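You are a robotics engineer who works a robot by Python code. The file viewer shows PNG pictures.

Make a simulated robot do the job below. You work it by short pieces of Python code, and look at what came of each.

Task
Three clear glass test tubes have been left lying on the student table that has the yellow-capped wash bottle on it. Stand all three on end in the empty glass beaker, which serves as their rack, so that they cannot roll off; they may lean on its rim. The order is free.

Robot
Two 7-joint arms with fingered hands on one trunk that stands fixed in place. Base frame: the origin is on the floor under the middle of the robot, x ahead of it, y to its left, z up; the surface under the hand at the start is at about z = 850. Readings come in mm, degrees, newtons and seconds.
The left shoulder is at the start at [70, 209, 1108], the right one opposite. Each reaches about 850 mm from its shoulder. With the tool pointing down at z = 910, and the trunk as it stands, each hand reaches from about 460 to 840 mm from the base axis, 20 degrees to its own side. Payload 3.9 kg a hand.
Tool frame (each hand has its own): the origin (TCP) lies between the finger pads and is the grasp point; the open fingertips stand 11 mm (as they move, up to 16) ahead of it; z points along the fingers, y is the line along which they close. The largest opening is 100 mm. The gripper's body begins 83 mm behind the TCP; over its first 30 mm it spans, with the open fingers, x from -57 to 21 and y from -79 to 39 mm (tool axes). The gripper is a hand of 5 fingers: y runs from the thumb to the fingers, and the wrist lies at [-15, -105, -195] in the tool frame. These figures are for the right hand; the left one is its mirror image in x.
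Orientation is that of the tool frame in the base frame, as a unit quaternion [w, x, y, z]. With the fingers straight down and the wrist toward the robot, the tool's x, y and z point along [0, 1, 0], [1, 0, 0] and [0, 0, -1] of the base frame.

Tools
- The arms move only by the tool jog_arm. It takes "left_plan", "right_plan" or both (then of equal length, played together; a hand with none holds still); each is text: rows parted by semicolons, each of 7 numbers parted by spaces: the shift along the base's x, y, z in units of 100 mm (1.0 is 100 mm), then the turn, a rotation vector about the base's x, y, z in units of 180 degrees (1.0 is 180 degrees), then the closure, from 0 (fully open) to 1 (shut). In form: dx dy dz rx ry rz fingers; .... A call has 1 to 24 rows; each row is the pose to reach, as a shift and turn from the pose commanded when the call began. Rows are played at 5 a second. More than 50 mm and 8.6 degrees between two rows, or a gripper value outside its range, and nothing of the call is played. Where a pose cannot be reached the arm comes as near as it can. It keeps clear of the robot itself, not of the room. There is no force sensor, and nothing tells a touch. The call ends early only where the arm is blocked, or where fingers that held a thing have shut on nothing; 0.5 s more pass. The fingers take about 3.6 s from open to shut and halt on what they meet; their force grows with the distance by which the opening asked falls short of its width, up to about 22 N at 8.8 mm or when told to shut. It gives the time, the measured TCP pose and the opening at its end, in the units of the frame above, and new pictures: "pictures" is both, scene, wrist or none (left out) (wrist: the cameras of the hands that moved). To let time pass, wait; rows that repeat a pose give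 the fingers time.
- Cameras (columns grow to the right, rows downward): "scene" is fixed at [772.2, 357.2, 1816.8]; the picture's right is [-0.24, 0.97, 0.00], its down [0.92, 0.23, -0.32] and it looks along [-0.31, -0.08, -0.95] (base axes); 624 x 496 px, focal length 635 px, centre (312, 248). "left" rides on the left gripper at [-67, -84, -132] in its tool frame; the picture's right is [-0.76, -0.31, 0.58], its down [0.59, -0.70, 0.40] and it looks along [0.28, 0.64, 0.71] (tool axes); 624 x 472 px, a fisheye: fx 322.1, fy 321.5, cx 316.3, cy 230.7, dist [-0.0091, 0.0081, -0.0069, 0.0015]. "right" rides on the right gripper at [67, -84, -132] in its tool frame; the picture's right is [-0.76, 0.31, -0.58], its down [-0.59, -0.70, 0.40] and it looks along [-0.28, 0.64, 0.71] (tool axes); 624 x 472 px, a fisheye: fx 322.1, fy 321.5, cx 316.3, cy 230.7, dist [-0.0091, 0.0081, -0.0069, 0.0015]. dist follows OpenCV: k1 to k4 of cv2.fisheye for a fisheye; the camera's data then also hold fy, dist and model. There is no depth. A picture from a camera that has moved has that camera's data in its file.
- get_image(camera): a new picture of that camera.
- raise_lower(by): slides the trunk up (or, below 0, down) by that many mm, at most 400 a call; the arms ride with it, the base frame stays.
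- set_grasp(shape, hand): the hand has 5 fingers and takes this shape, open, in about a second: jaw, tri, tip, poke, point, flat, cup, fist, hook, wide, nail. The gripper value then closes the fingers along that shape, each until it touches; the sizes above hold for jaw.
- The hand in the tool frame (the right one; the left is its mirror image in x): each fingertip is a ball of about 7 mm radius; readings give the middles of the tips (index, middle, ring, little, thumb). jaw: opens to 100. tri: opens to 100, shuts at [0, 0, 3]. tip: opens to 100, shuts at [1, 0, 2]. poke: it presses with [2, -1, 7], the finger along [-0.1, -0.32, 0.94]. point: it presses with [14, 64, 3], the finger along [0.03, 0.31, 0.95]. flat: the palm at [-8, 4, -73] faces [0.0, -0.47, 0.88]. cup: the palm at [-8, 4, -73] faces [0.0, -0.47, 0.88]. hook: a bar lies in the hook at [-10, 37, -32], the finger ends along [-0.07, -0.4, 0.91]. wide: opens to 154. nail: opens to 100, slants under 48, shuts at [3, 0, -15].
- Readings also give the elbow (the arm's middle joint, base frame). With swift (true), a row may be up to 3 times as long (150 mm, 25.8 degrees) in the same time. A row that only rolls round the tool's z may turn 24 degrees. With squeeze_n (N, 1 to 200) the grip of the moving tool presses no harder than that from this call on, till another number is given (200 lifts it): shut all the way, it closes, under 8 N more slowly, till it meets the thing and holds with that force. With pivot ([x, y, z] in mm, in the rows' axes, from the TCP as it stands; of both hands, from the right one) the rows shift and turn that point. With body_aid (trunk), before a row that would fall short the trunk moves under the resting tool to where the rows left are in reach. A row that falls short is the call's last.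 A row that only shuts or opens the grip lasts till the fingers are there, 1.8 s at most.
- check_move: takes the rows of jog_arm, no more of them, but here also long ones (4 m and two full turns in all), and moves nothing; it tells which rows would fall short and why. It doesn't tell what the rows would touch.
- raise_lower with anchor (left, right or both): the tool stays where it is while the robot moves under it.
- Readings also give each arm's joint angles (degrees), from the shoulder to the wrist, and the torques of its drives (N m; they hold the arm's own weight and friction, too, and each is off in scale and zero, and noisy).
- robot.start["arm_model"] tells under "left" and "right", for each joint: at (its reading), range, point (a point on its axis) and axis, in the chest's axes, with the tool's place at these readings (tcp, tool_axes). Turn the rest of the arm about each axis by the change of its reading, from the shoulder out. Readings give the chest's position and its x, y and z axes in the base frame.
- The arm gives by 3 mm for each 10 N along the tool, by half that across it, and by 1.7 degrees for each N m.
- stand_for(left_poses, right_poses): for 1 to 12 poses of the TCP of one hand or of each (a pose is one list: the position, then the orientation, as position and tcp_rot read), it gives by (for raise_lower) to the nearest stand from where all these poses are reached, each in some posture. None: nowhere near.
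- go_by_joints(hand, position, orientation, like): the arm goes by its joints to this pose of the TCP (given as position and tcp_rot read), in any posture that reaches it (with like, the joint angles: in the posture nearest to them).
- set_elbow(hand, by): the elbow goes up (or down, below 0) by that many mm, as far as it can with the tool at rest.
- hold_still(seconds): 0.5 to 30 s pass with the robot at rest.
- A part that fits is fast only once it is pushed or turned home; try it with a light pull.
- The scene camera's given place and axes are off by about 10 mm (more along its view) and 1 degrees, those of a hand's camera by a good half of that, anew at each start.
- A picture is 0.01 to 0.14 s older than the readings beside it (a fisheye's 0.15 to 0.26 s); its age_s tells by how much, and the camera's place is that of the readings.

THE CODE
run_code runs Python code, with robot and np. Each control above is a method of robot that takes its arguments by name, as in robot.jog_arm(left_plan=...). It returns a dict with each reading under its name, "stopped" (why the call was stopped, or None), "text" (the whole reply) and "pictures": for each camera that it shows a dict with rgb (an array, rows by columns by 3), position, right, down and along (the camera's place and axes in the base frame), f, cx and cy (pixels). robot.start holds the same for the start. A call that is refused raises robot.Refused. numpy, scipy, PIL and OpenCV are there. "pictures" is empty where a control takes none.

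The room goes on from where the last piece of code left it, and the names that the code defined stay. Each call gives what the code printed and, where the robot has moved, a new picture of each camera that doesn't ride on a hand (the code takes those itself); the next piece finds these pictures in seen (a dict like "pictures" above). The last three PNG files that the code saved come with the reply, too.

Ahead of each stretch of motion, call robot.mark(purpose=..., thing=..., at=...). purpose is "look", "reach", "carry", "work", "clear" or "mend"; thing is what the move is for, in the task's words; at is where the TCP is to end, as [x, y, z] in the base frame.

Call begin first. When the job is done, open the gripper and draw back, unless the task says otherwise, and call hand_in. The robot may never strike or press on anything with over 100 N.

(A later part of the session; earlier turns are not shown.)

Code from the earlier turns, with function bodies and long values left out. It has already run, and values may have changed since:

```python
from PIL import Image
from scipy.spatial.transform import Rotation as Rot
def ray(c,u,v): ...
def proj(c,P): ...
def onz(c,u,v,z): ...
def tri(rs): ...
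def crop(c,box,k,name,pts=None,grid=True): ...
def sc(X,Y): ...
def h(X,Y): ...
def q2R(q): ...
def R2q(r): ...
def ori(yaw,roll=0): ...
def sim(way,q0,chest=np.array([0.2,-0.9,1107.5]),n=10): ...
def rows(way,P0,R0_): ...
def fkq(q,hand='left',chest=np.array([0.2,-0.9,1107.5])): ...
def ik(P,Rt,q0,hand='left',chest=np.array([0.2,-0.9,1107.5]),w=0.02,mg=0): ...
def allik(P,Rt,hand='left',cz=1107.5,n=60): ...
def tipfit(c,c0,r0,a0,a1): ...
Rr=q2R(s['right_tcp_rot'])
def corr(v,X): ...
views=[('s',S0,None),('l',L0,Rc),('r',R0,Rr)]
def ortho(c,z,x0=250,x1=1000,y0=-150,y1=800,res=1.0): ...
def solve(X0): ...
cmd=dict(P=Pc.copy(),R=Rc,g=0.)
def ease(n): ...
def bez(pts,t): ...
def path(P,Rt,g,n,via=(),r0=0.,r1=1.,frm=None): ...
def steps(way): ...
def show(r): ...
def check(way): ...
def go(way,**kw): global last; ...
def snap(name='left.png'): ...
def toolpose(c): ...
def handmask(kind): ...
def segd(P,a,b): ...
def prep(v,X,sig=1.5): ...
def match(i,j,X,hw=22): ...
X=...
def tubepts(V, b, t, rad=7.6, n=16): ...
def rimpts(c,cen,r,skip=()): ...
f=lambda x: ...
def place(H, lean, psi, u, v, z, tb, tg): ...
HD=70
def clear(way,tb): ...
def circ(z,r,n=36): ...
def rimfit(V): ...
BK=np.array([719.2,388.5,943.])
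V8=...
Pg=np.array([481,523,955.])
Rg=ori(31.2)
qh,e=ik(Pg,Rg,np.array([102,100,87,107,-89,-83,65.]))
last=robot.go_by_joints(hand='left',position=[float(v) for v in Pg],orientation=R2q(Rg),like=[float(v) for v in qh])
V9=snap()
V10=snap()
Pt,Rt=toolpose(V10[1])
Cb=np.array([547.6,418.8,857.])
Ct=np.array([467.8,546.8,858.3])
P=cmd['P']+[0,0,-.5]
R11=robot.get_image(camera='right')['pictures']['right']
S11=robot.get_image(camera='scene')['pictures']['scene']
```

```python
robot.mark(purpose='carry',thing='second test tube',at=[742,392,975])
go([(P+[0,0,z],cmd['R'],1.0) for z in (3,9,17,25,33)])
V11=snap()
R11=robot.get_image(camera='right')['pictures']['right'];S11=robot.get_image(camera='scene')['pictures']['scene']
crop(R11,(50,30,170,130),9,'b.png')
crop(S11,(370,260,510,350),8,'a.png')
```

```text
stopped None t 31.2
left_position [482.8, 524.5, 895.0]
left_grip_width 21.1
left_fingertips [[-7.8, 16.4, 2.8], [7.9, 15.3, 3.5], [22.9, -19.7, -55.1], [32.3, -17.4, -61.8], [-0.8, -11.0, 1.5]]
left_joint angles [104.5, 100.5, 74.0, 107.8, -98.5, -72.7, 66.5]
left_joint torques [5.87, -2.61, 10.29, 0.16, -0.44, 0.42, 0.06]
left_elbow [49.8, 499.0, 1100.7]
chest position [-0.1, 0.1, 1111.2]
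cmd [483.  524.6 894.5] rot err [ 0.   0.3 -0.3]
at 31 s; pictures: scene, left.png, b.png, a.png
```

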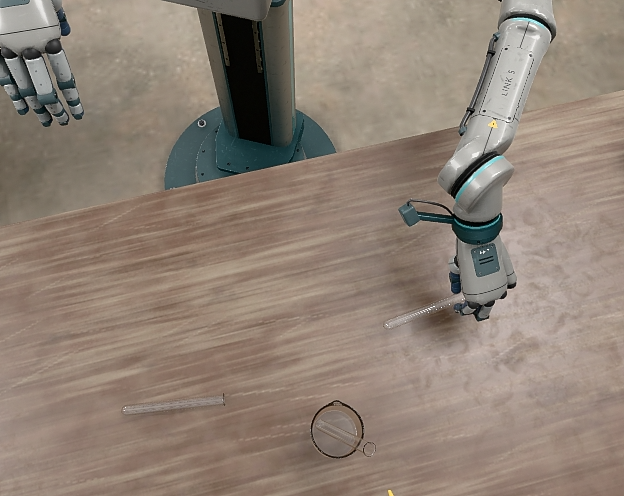

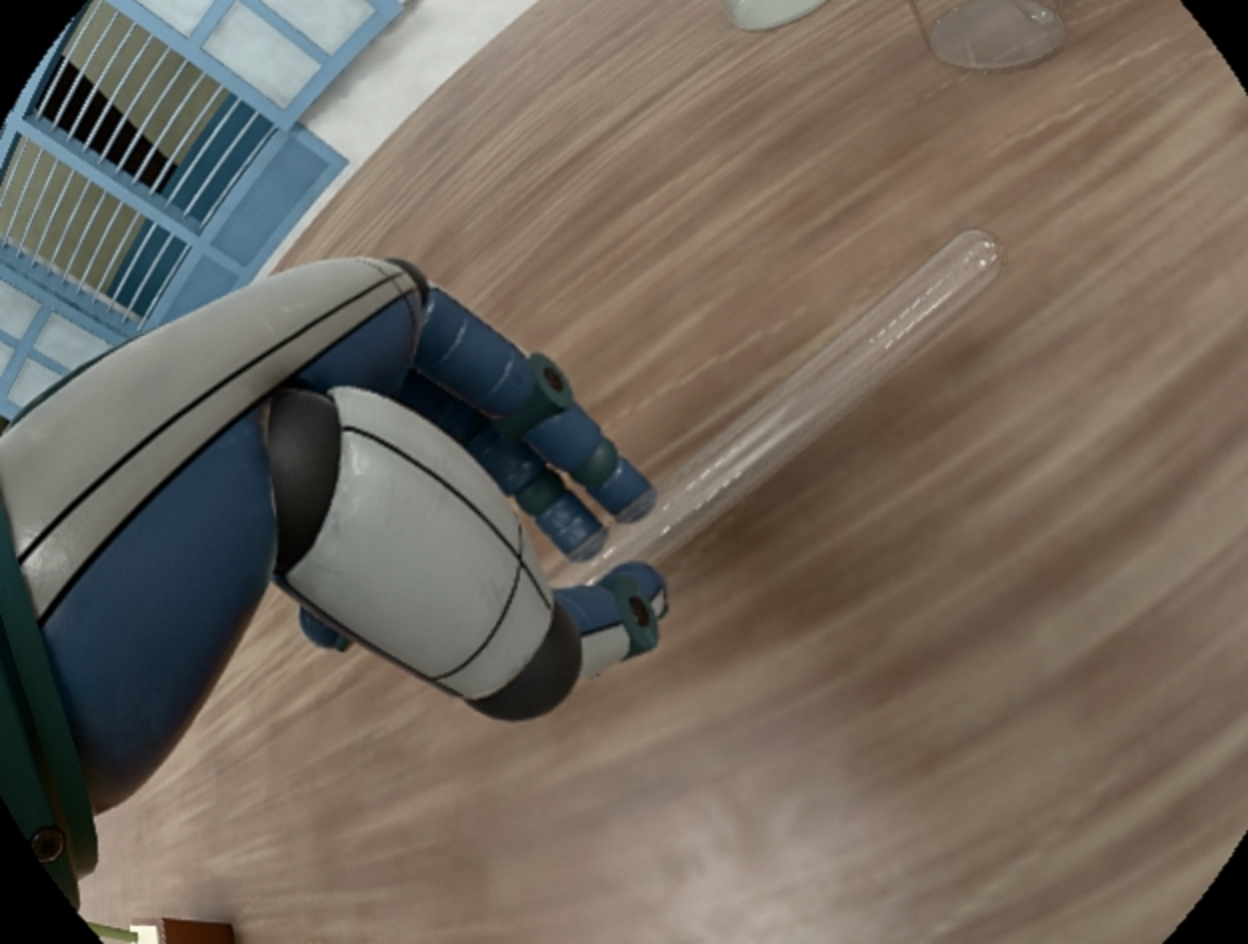

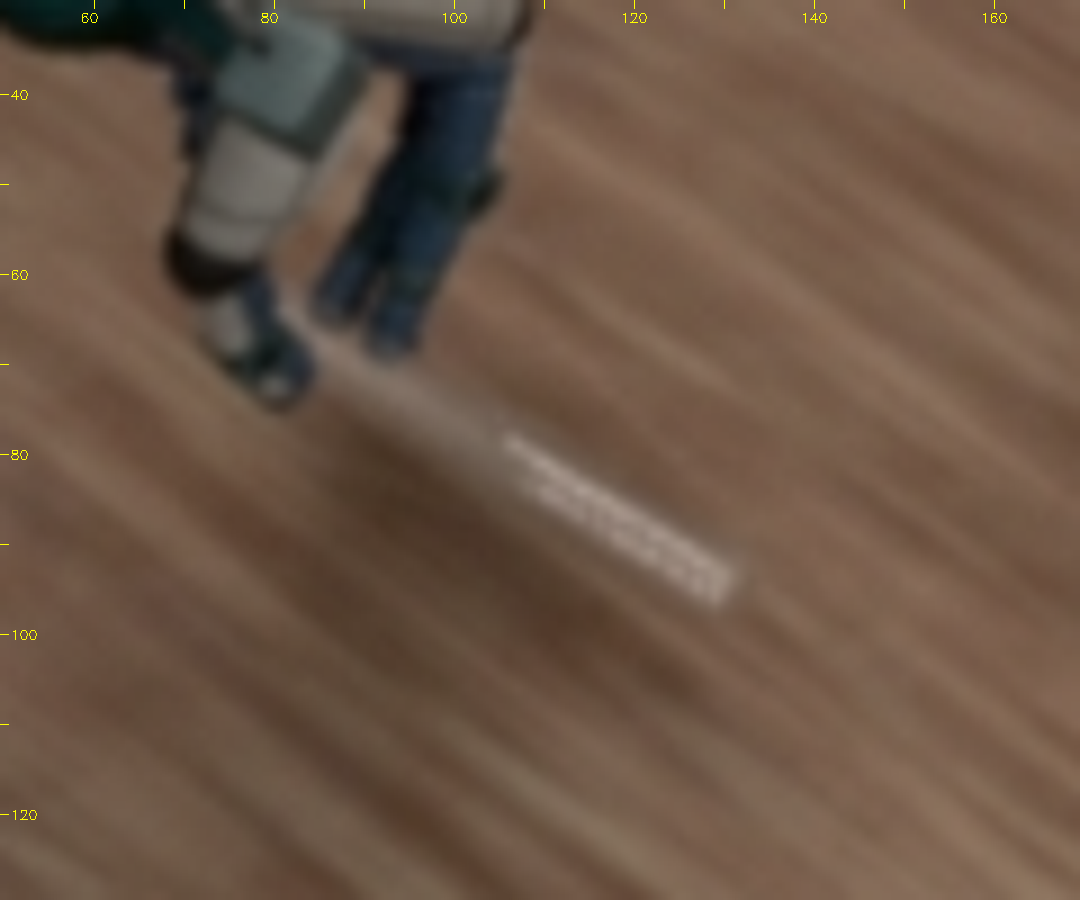

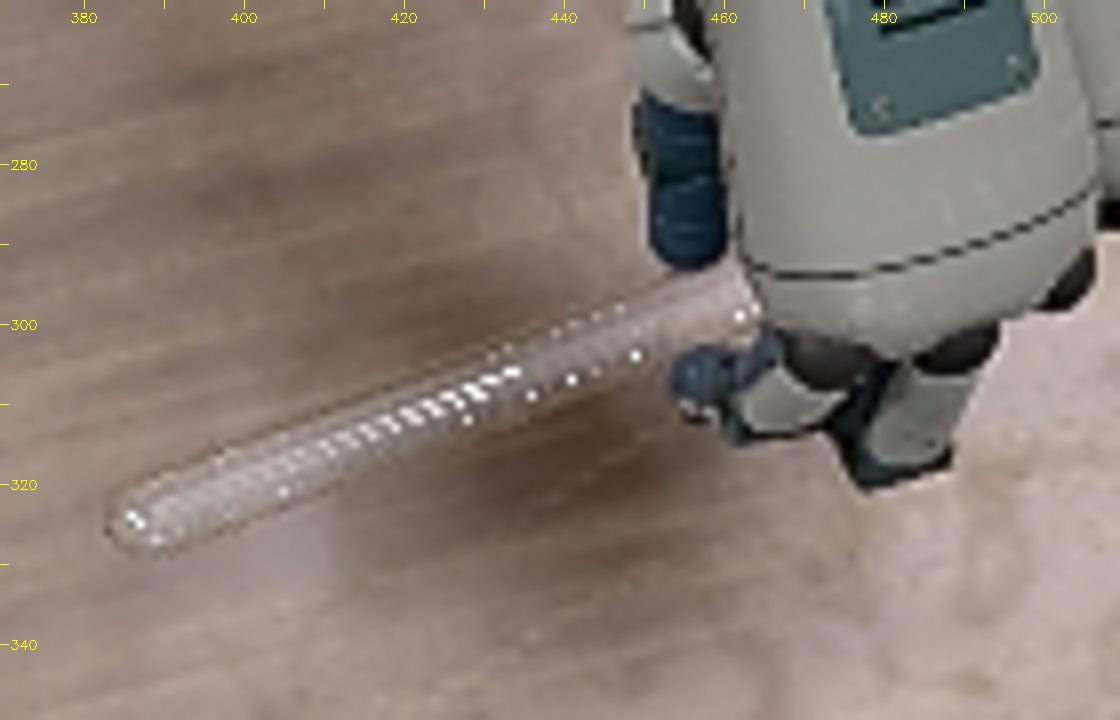

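```python
Pt,Rt=toolpose(V11[1])
SC=corr(('s',S11,None),X)
bc,e=tri([ray(corr(V11,X),*h(976,256)),ray(corr(('r',R11,Rr),X),129.5,94),ray(SC,387.6,323.6)]);tb=Rt.inv().apply(bc-Pt);print(bc,e,tb)
bc,e=tri([ray(corr(V11,X),*h(976,256)),ray(SC,387.6,323.6)]);print(bc,e,Rt.inv().apply(bc-Pt))
tg=np.array([0,2.6,5.5])
BS=np.array([719.3,391.1,0])
def uv(P,H=HD,B=BS):
    U=np.array([np.cos(np.radians(H)),np.sin(np.radians(H)),0]);Vv=np.array([U[1],-U[0],0]);return np.array([(P-B)@U,(P-B)@Vv,P[2]])
def s8(Xp,Yp): return (280+Xp/8-.5,360+Yp/8-.5)
t1b=onz(SC,*s8(322,513),861);t1t=onz(SC,*s8(717,714),984)
print('tube1',uv(t1b),uv(t1t),'floor',uv(onz(SC,*s8(437,586),852)),'rim',uv(onz(SC,*s8(458,565),943)))
print('mouth tri',tri([ray(SC,*s8(717,714)),ray(corr(V8,X),*h(841,612))]));rimfit(V8)
```

```text
[550.9 429.  892.7] [0.8, 0.5, 0.8] [-116.9    7.6    0.7]
[551.1 429.  893.1] [0.7, 0.7] [-117.     7.8    0.3]
tube1 [-24.6   0.9 861. ] [ 45.5  -1.  984. ] floor [ -0.3  -0.8 852. ] rim [  0.1   0.3 943. ]
mouth tri (array([734.2, 433.9, 984.7]), [0.4, 0.4])
rim by hand cam [715.3 385.5 947. ] 0.68 34
at 31 s; pictures: none, as the robot has not moved
```

```python
tb=np.array([-117.5,7.7,0.6])
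placed=[(t1b+[0,-2.5,0],t1t+[0,-2.5,0])]
def sd3(P,a,b):
    t=np.clip((P-a)@(b-a)/((b-a)@(b-a)),0,1);return np.linalg.norm(P-a-t[...,None]*(b-a),axis=-1)
def gaps(way,tips):
    a=(tg-tb)/np.linalg.norm(tg-tb);T=tb+np.linspace(0,141,48)[:,None]*a;out=[]
    for p_,r_,g in way:
        W=p_+r_.apply(T);F=p_+r_.apply(np.array(tips));ins=W[W[:,2]<946]
        wall=(np.abs(np.linalg.norm(ins[:,:2]-BK[:2],axis=1)-33).min()-8.4) if len(ins) else 99
        out.append((min(sd3(W,*t).min() for t in placed)-15,min(sd3(F,*t).min() for t in placed)-17,wall))
    print('gap tube/tips/wall');print(np.array(out).T.round());return np.min(out)
PSI=8
P,Rp=place(HD,13,PSI,-4,18,970,tb,tg);P2,_=place(HD,13,PSI,-8,19.5,862,tb,tg)
way=path(P,Rp,1,22,via=[cmd['P']+[0,0,150],P+[-110,30,35]])
w2=path(P2,Rp,1,10,frm=dict(P=P,R=Rp,g=1))
gaps(w2,last['left_fingertips']);print(P,P2)
sim([(w[0],w[1]) for w in (way[7],way[14],way[21],w2[-1])],last['left_joint angles'],n=5)
if clear(way,tb) and gaps(way,last['left_fingertips'])>12 and check(way+[w2[4],w2[-1]]):
    go(way)
    V12=snap();rimfit(V12)
    R12=robot.get_image(camera='right')['pictures']['right'];S12=robot.get_image(camera='scene')['pictures']['scene']
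    Pt,Rt=toolpose(V12[1]);a=(tg-tb)/np.linalg.norm(tg-tb);b_=Pt+Rt.apply(tb-7.5*a);t_=Pt+Rt.apply(tb+142*a)
    print(Pt,uv(Pt+Rt.apply(tb),B=BK))
    crop(V12[1],(380,30,624,280),5,'a.png',pts=np.r_[proj(corr(V12,X),np.r_[circ(BK[2],34.2)]),tubepts(V12,b_,t_)])
    crop(S12,(280,360,410,490),8,'b.png',pts=tubepts(('s',S12,None),b_,t_))
```

```text
gap tube/tips/wall
[[24. 21. 17. 12.  7.  4.  4.  4.  4.  4.]
 [81. 75. 66. 54. 40. 27. 19. 14. 11.  9.]
 [99. 99. 99.  5.  5.  4.  4.  3.  3.  2.]]
[ 740.2  398.7 1085.9] [740.2 394.5 977.9]
[ 513.5  505.7 1002.2] [109.9  90.2  81.5 110.3 -99.8 -94.8  62.1] err 0.0 elbow [  98.1  496.1 1113. ] wr [ 418.2  408.5 1177.6]
[ 665.2  425.9 1093.3] [ 109.6   55.5   77.3   90.  -118.8  -96.5   40.5] err 0.0 elbow [ 248.5  429.  1164.2] wr [ 544.4  267.6 1191.4]
[ 740.2  398.7 1085.9] [ 106.1   42.5   71.2   75.4 -132.5  -83.4   27.7] err 0.0 elbow [ 295.2  381.9 1162.4] wr [ 599.9  236.7 1143.8]
[740.2 394.5 977.9] [  96.8   40.7   67.2   74.2 -140.3  -82.1   39.7] err 0.0 elbow [ 306.3  374.9 1124. ] wr [ 599.9  232.4 1035.8]
[[173. 174. 174. 174. 173. 171. 166. 159. 149. 136. 120. 102.  84.  66.  49.  35.  24.  16.  13.  14.  16.  18.]
 [898. 903. 909. 916. 925. 936. 947. 958. 969. 978. 985. 989. 991. 991. 989. 986. 983. 979. 976. 974. 972. 970.]]
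gap tube/tips/wall
[[158. 159. 159. 160. 160. 158. 156. 151. 143. 133. 120. 106.  91.  77.  64.  52.  43.  36.  32.  29.  27.  26.]
 [240. 239. 237. 234. 229. 222. 212. 199. 184. 167. 150. 133. 118. 106.  98.  92.  88.  86.  85.  85.  84.  84.]
 [132. 132. 133. 133. 132. 130.  99.  99.  99.  99.  99.  99.  99.  99.  99.  99.  99.  99.  99.  99.  99.  99.]]
(np.float64(54.04222885855098), np.float64(6.982598119068014))
every row is in reach
left fingertips at the last pose, as now bent (base frame): [[755.0, 393.0, 968.0], [756.0, 396.0, 985.0], [712.0, 350.0, 1012.0], [715.0, 344.0, 1022.0], [730.0, 398.0, 978.0]]
stopped None t 36.1
left_position [741.9, 398.1, 1085.9]
left_grip_width 20.4
left_fingertips [[-7.8, 16.4, 2.8], [7.9, 15.3, 3.5], [23.1, -19.1, -53.9], [32.6, -17.2, -63.1], [-0.7, -12.4, 1.6]]
left_joint angles [103.1, 42.8, 75.9, 74.9, -134.2, -84.1, 26.2]
left_joint torques [17.37, -0.47, 9.34, -1.53, -1.23, -0.45, 0.06]
left_elbow [297.4, 383.8, 1152.6]
chest position [-0.5, -1.3, 1109.1]
cmd [ 740.2  398.7 1085.9] rot err [-0.3 -0.1 -0.1]
rim by hand cam [719.1 384.4 944.7] 0.69 46
[ 742.5  397.3 1086. ] [ -4.7  21.2 970.1]
at 36 s; pictures: scene, left.png, a.png, b.png
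```

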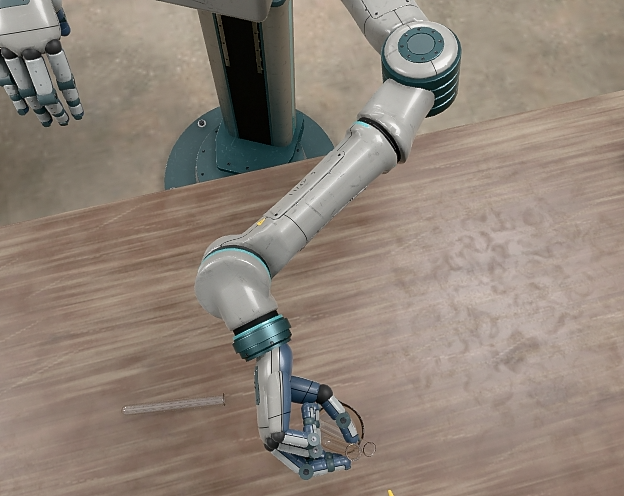

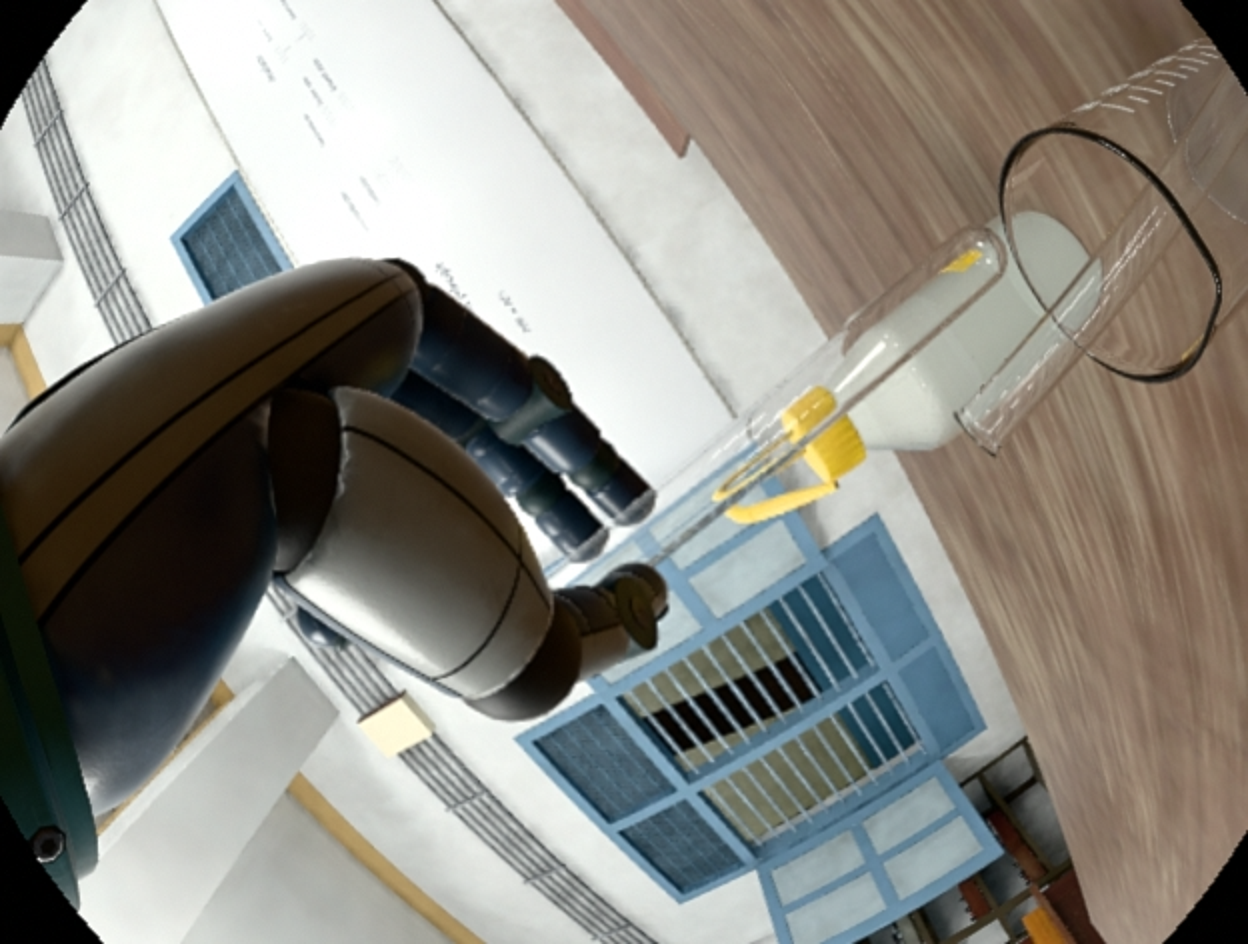

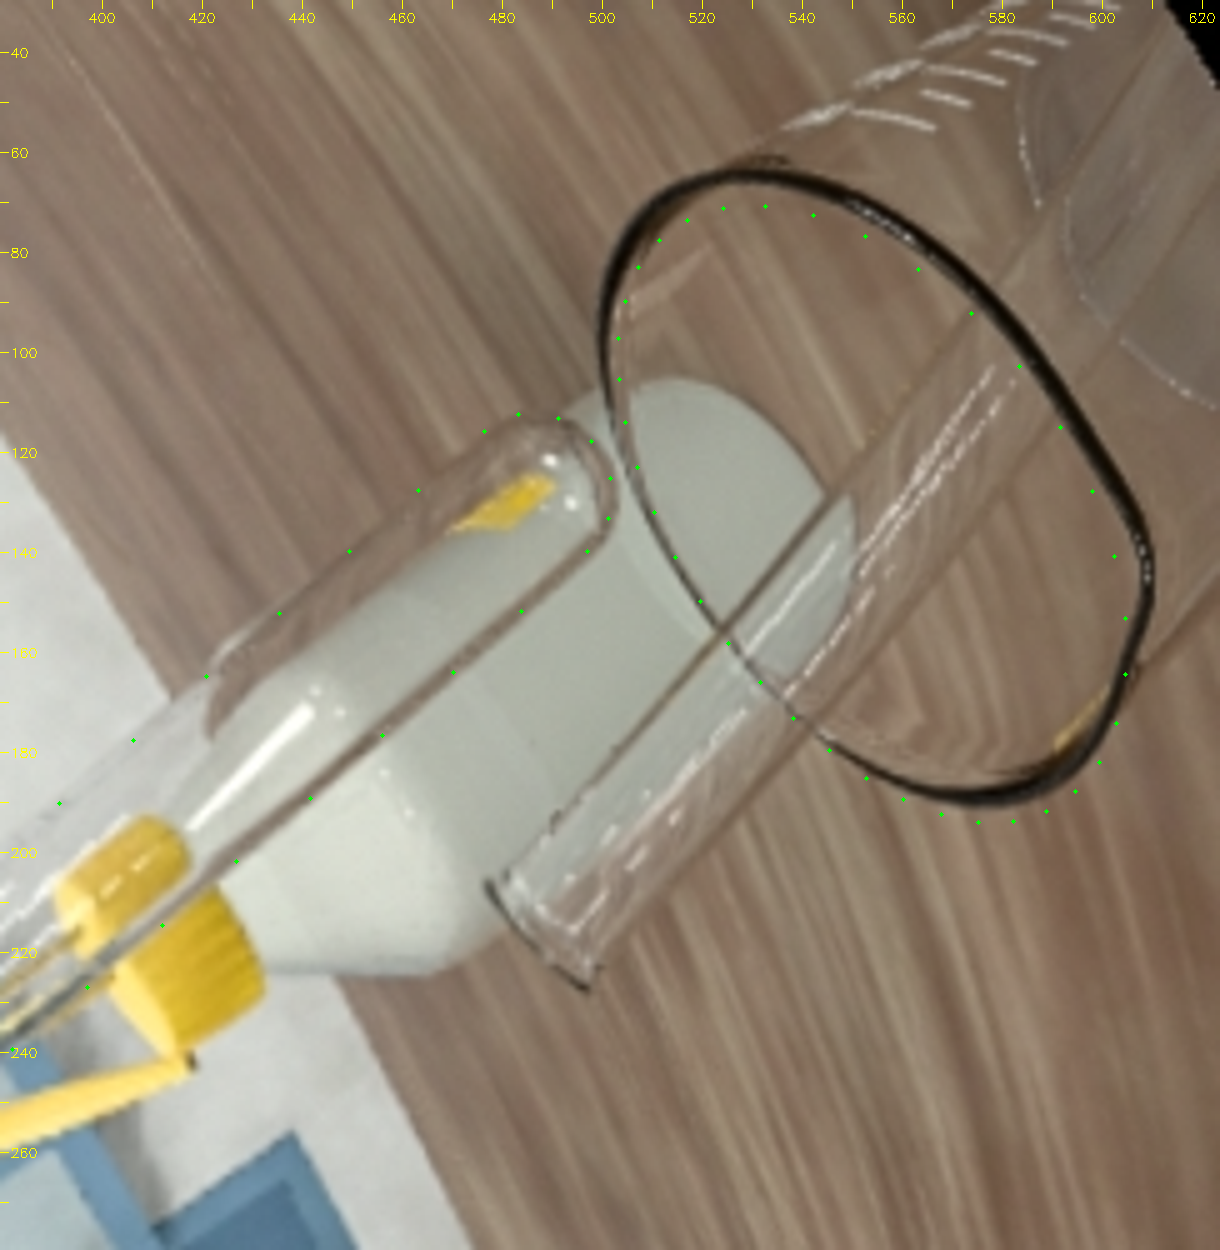

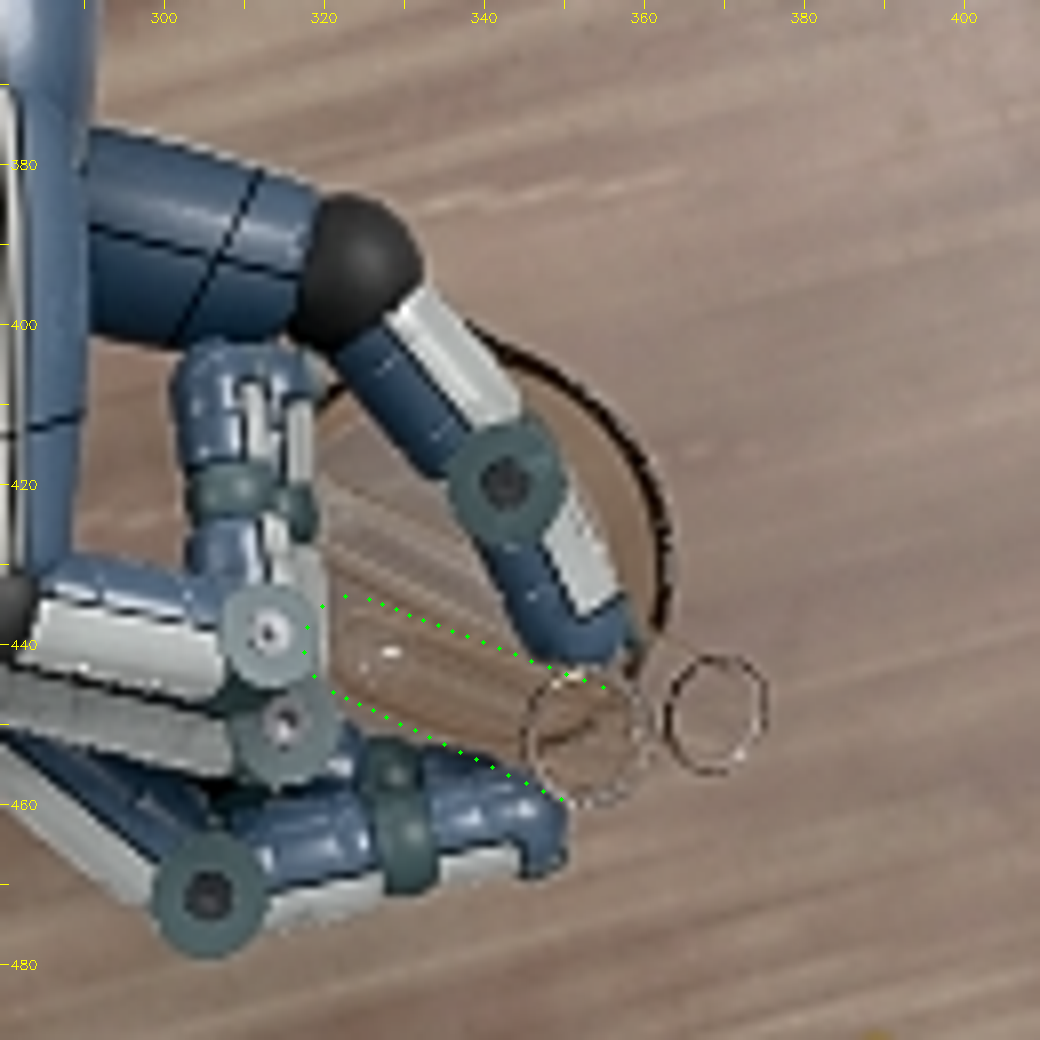

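```python
U=np.array([np.cos(np.radians(HD)),np.sin(np.radians(HD)),0]);VV=np.array([U[1],-U[0],0])
P=cmd['P'].copy();P2=P-5.5*U-2.4*VV+[0,0,-107.5]
go(path(P2,Rp,1,12,via=[P-2*U-5*VV+[0,0,-8],P-4*U-2.5*VV+[0,0,-65]]))
V13=snap();Pt,Rt=toolpose(V13[1]);print(Pt,uv(Pt+Rt.apply(tb),B=BK))
S13=robot.get_image(camera='scene')['pictures']['scene']
crop(V13[1],(280,60,600,340),4,'a.png')
crop(S13,(280,360,410,490),8,'b.png')
```

```text
stopped None t 38.9
left_position [735.9, 396.5, 979.7]
left_grip_width 20.4
left_fingertips [[-7.8, 16.4, 2.8], [7.9, 15.3, 3.5], [23.1, -19.1, -53.9], [32.6, -17.2, -63.1], [-0.7, -12.4, 1.6]]
left_joint angles [93.6, 42.6, 72.8, 75.7, -142.7, -83.6, 37.7]
left_joint torques [17.52, -0.49, 9.03, -1.53, -1.18, -0.69, 0.03]
left_elbow [300.1, 384.2, 1115.6]
chest position [-0.7, -1.3, 1108.7]
cmd [736.  394.4 978.4] rot err [0.1 0.1 0. ]
[735.8 397.  979.8] [ -6.6  14.3 863.8]
at 39 s; pictures: scene, left.png, a.png, b.png
```

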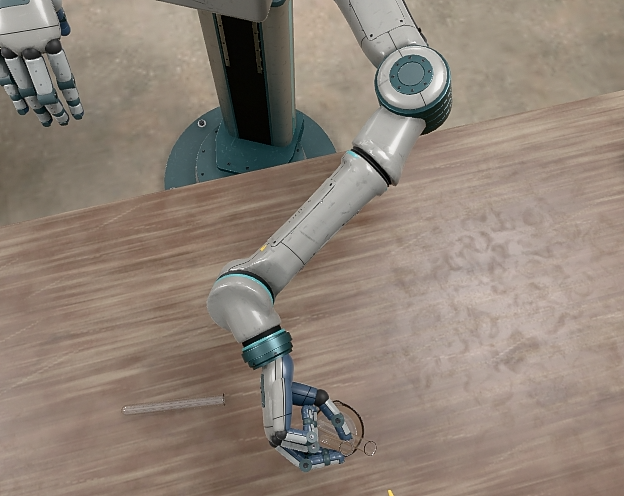

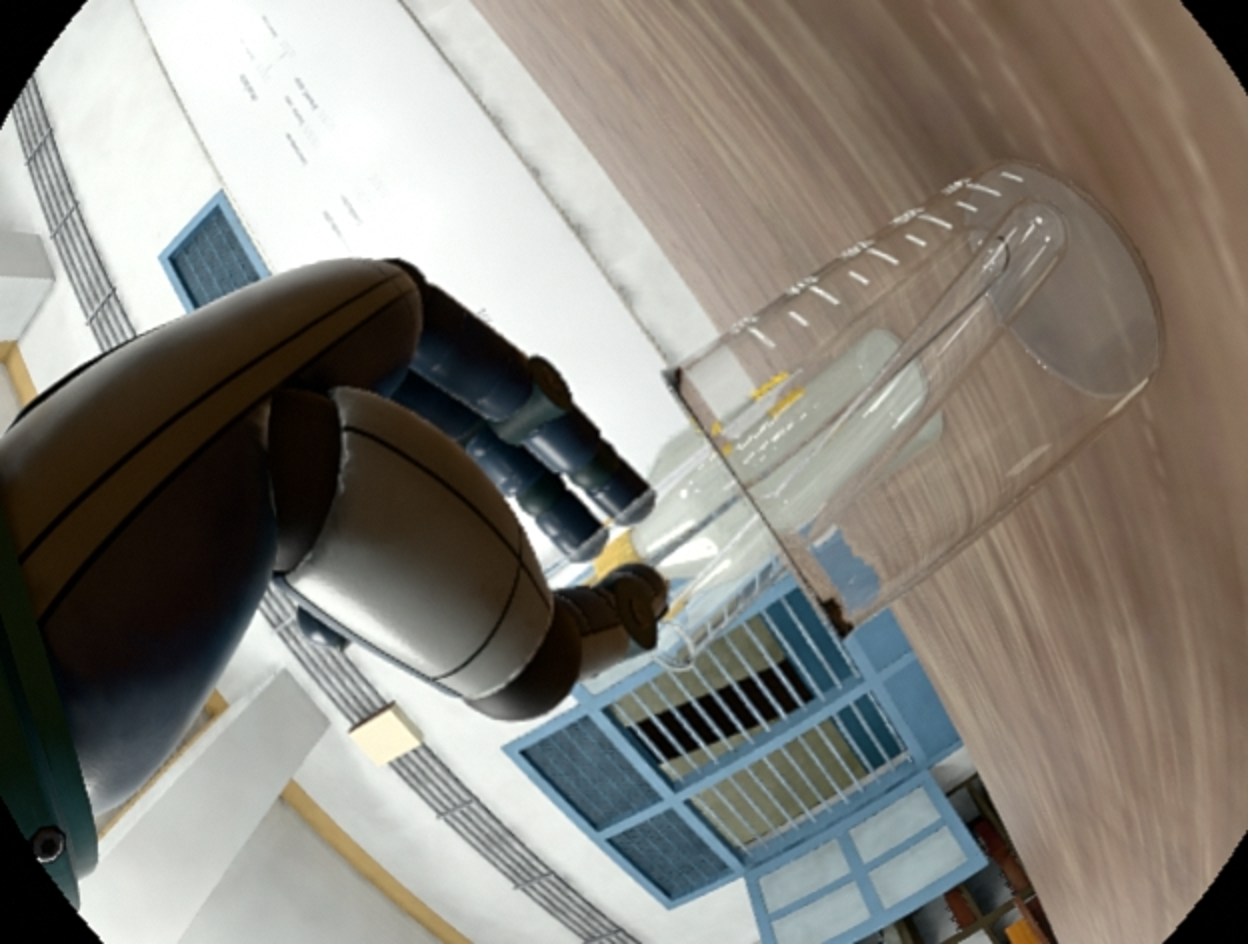

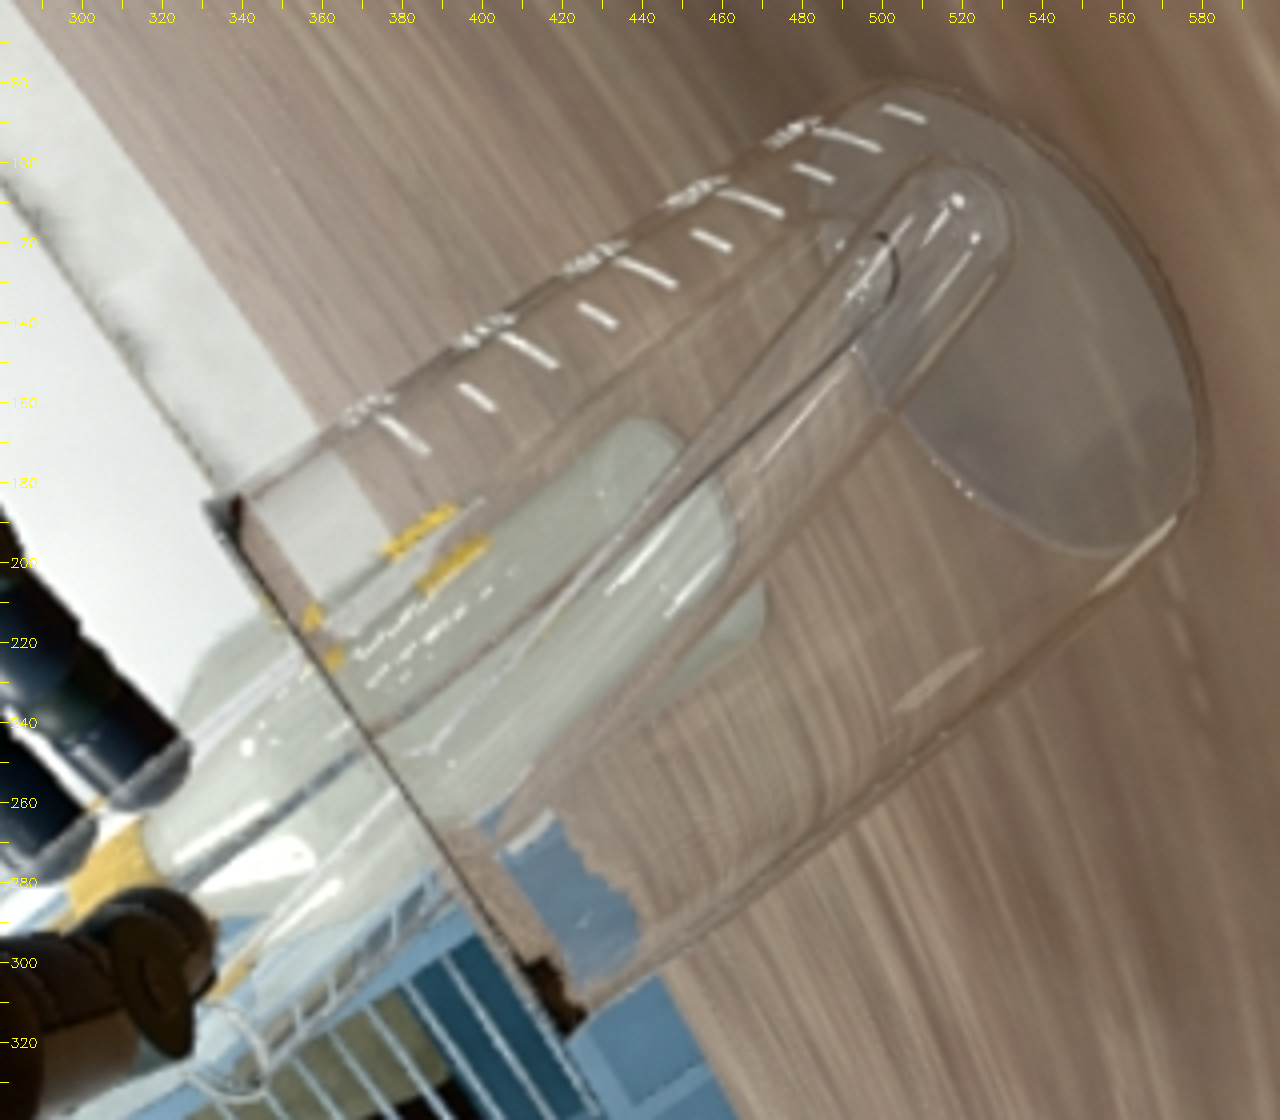

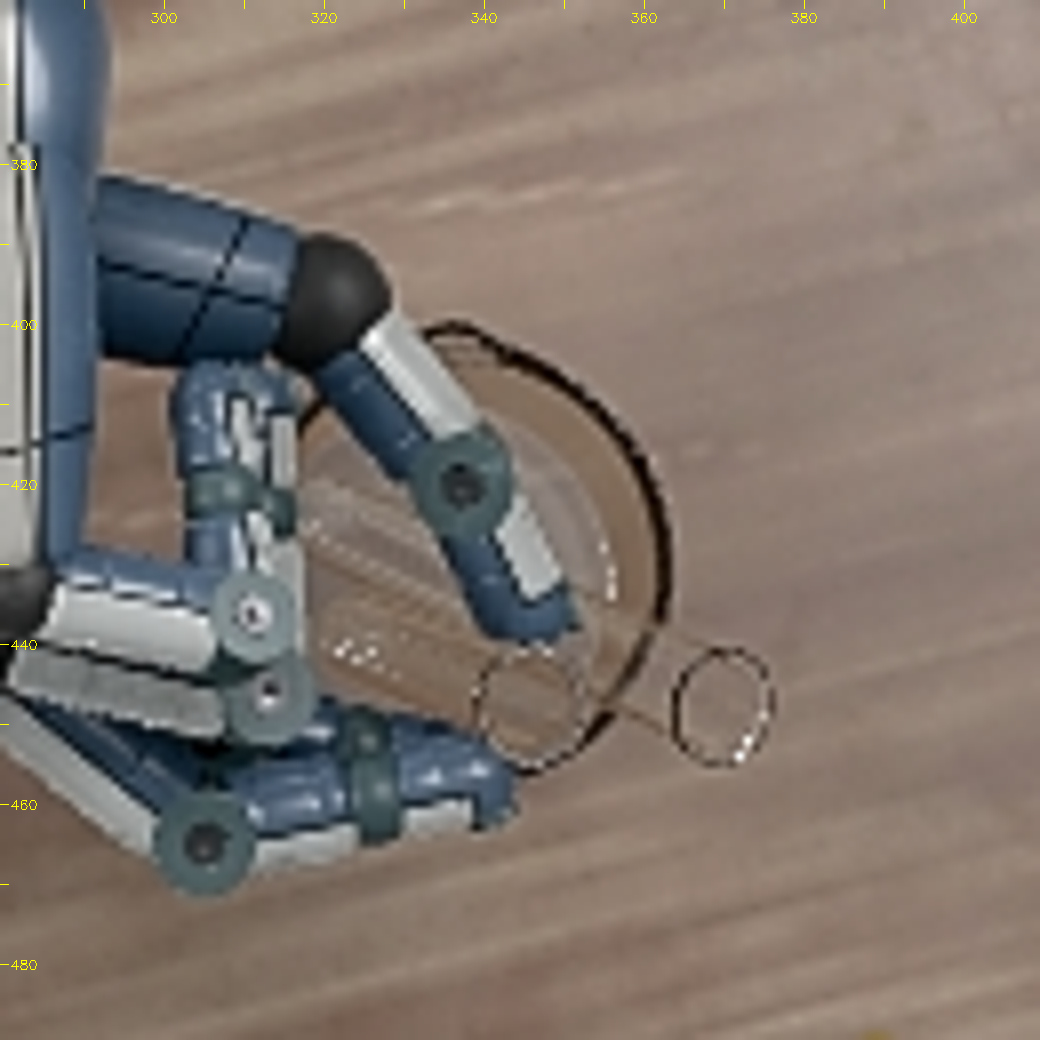

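```python
P=cmd['P'].copy();B=P+Rp.apply(tb)
Rq=Rot.from_rotvec(-VV*np.radians(3.5))*Rp
Pq=B-2.5*U+1.*VV+[0,0,-2.3]-Rq.apply(tb);print(uv(Pq)-uv(P))
go(path(Pq,Rq,1,3))
zt=Rq.apply([0,0,1]);Pe=Pq-70*zt+[0,0,45]
robot.mark(purpose='clear',thing='second test tube',at=[float(v) for v in Pe.round()])
go([(Pq,Rq,0.64)]+path(Pe,Rq,0.58,6,via=[Pq-45*zt+[0,0,5]],frm=dict(P=Pq,R=Rq,g=.64)))
V14=snap();S14=robot.get_image(camera='scene')['pictures']['scene']
crop(S14,(280,360,410,490),8,'b.png')
```

```text
[ 4.5  1.  -3.8]
stopped None t 40.0
left_position [738.5, 400.1, 974.2]
left_grip_width 20.4
left_fingertips [[-7.8, 16.4, 2.8], [7.9, 15.3, 3.5], [23.1, -19.1, -53.9], [32.6, -17.2, -63.1], [-0.7, -12.4, 1.6]]
left_joint angles [93.9, 42.9, 73.4, 74.6, -140.3, -81.0, 36.4]
left_joint torques [16.54, 0.3, 8.61, -1.14, -0.87, -0.43, 0.12]
left_elbow [299.1, 387.2, 1115.4]
chest position [-0.8, -1.2, 1108.8]
cmd [738.5 398.3 974.6] rot err [ 0.1 -0.3 -0. ]
stopped None t 42.5
left_position [723.5, 331.2, 1036.3]
left_grip_width 40.3
left_fingertips [[-8.8, 28.0, 4.2], [9.6, 28.1, 4.4], [23.0, -16.8, -40.7], [33.5, -15.8, -49.9], [0.0, -29.0, 3.3]]
left_joint angles [98.2, 39.2, 77.9, 80.7, -131.0, -94.9, 36.8]
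left_joint torques [17.65, -0.17, 9.22, -1.2, -1.24, -0.71, 0.1]
left_elbow [309.9, 368.3, 1136.4]
chest position [-0.1, 0.0, 1107.6]
cmd [ 724.6  331.8 1036.5] rot err [ 0.1 -0.3 -0.1]
at 42 s; pictures: scene, left.png, b.png
```

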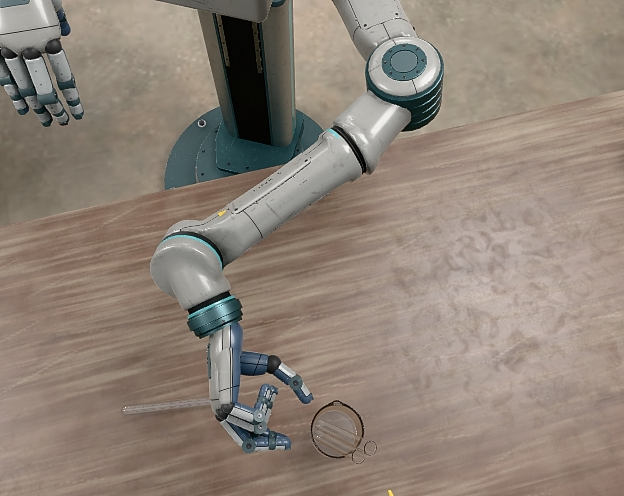

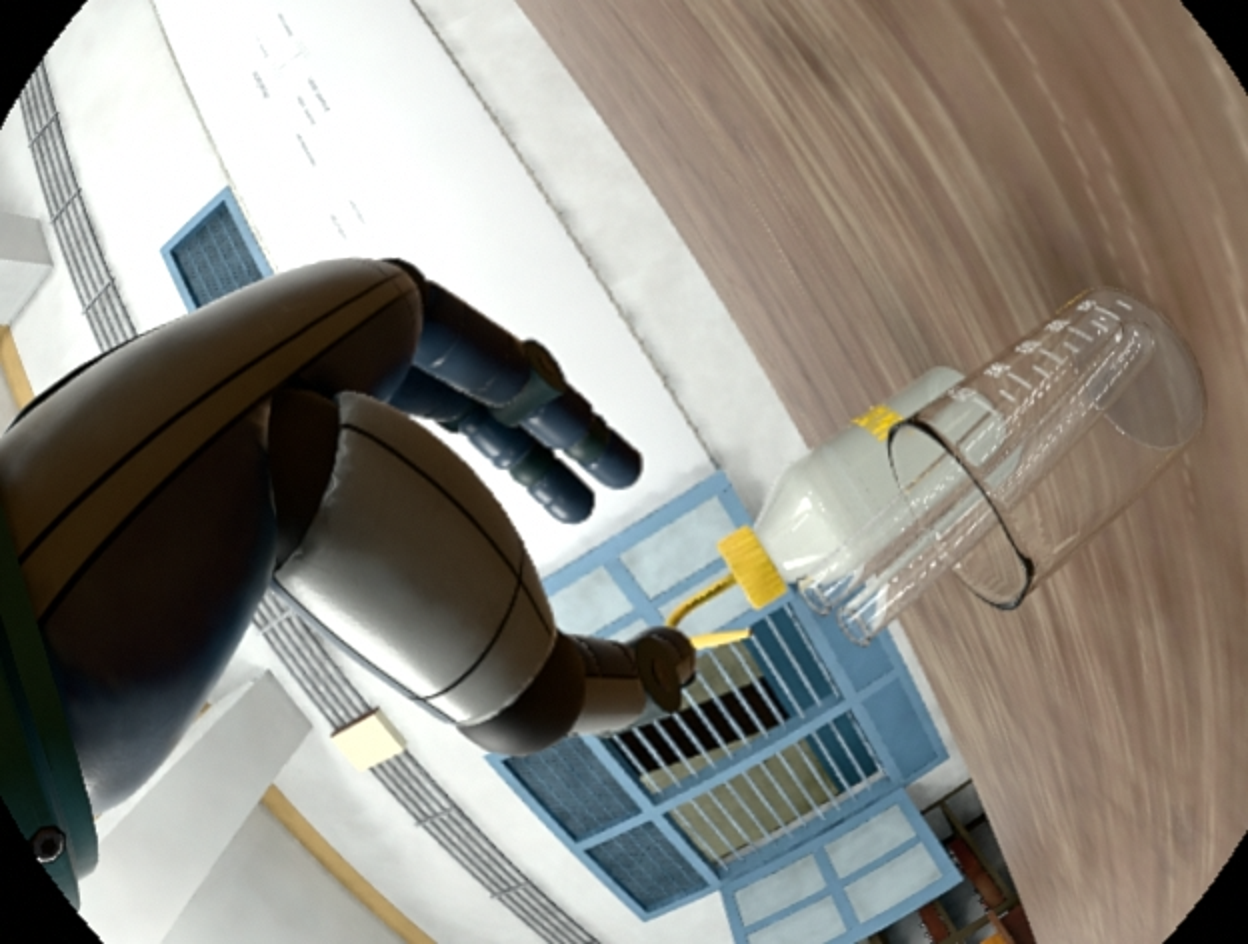

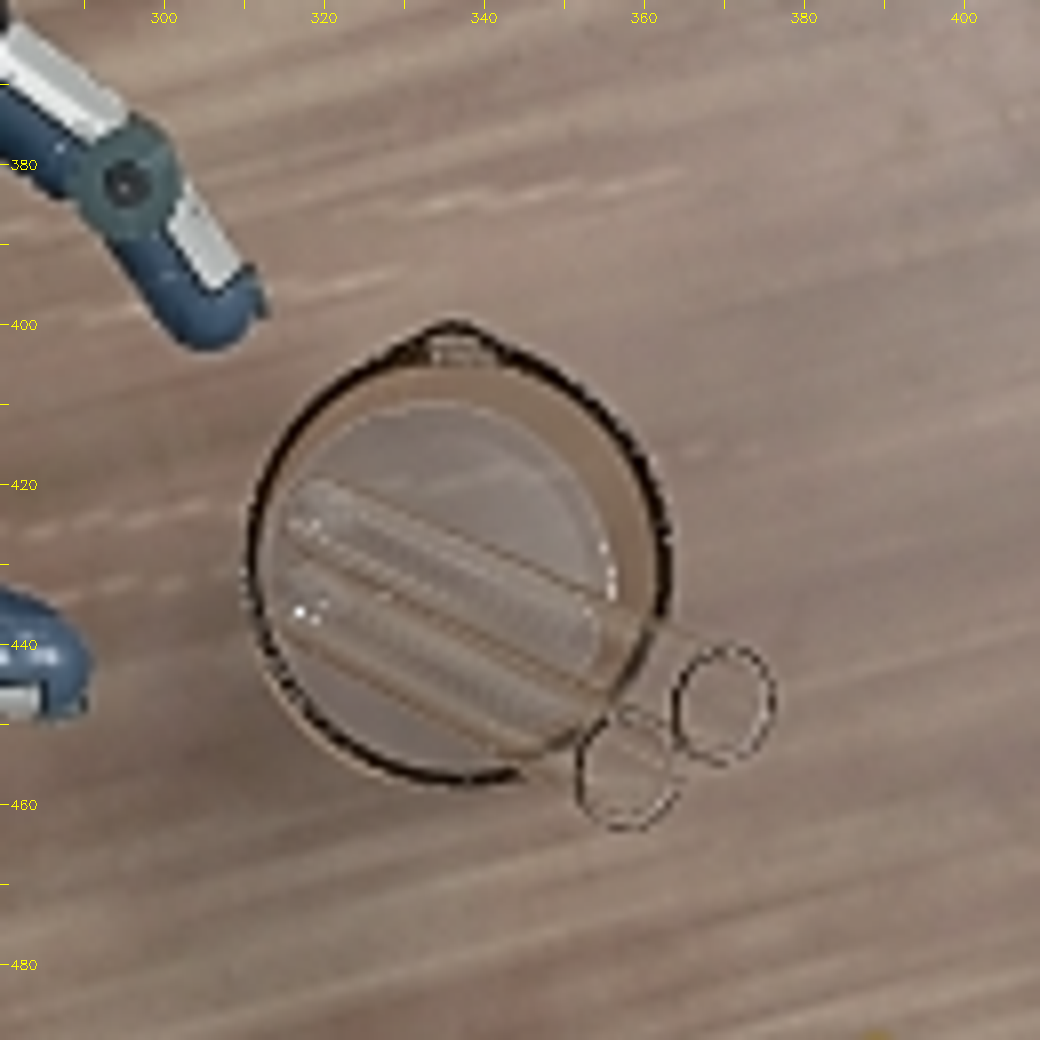

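```python
robot.mark(purpose='reach',thing='third test tube',at=[722,197,861])
way=path([722,196.5,945],ori(19.9),0.58,18,via=[[722,205,1040]])
if check(way):
    go(way)
    V15=snap();V15=snap();Pt,Rt=toolpose(V15[1]);print(Pt)
    Image.fromarray(np.hstack([ortho(corr(v,X),857.5,660,820,60,240,.25) for v in (views[0],V15)])).save('a.png')
```

```text
(np.float64(16.02511851924378), np.float64(7.787556546493232))
every row is in reach
left fingertips at the last pose, as now bent (base frame): [[751.0, 198.0, 941.0], [745.0, 215.0, 941.0], [698.0, 212.0, 986.0], [696.0, 222.0, 994.0], [695.0, 187.0, 942.0]]
stopped None t 46.3
left_position [721.0, 195.6, 946.2]
left_grip_width 40.3
left_fingertips [[-8.8, 28.0, 4.2], [9.6, 28.1, 4.4], [23.0, -16.8, -40.7], [33.5, -15.8, -49.9], [0.0, -29.0, 3.3]]
left_joint angles [86.9, 33.7, 100.6, 69.5, -99.5, -90.6, 83.7]
left_joint torques [18.62, 0.64, 9.17, 1.51, -0.68, 0.23, -0.02]
left_elbow [327.2, 343.6, 1098.7]
chest position [0.7, 0.4, 1108.1]
cmd [722.  196.5 945. ] rot err [ 0.1 -0.4 -0.2]
[719.8 197.2 944.8]
at 46 s; pictures: scene, left.png, a.png
```

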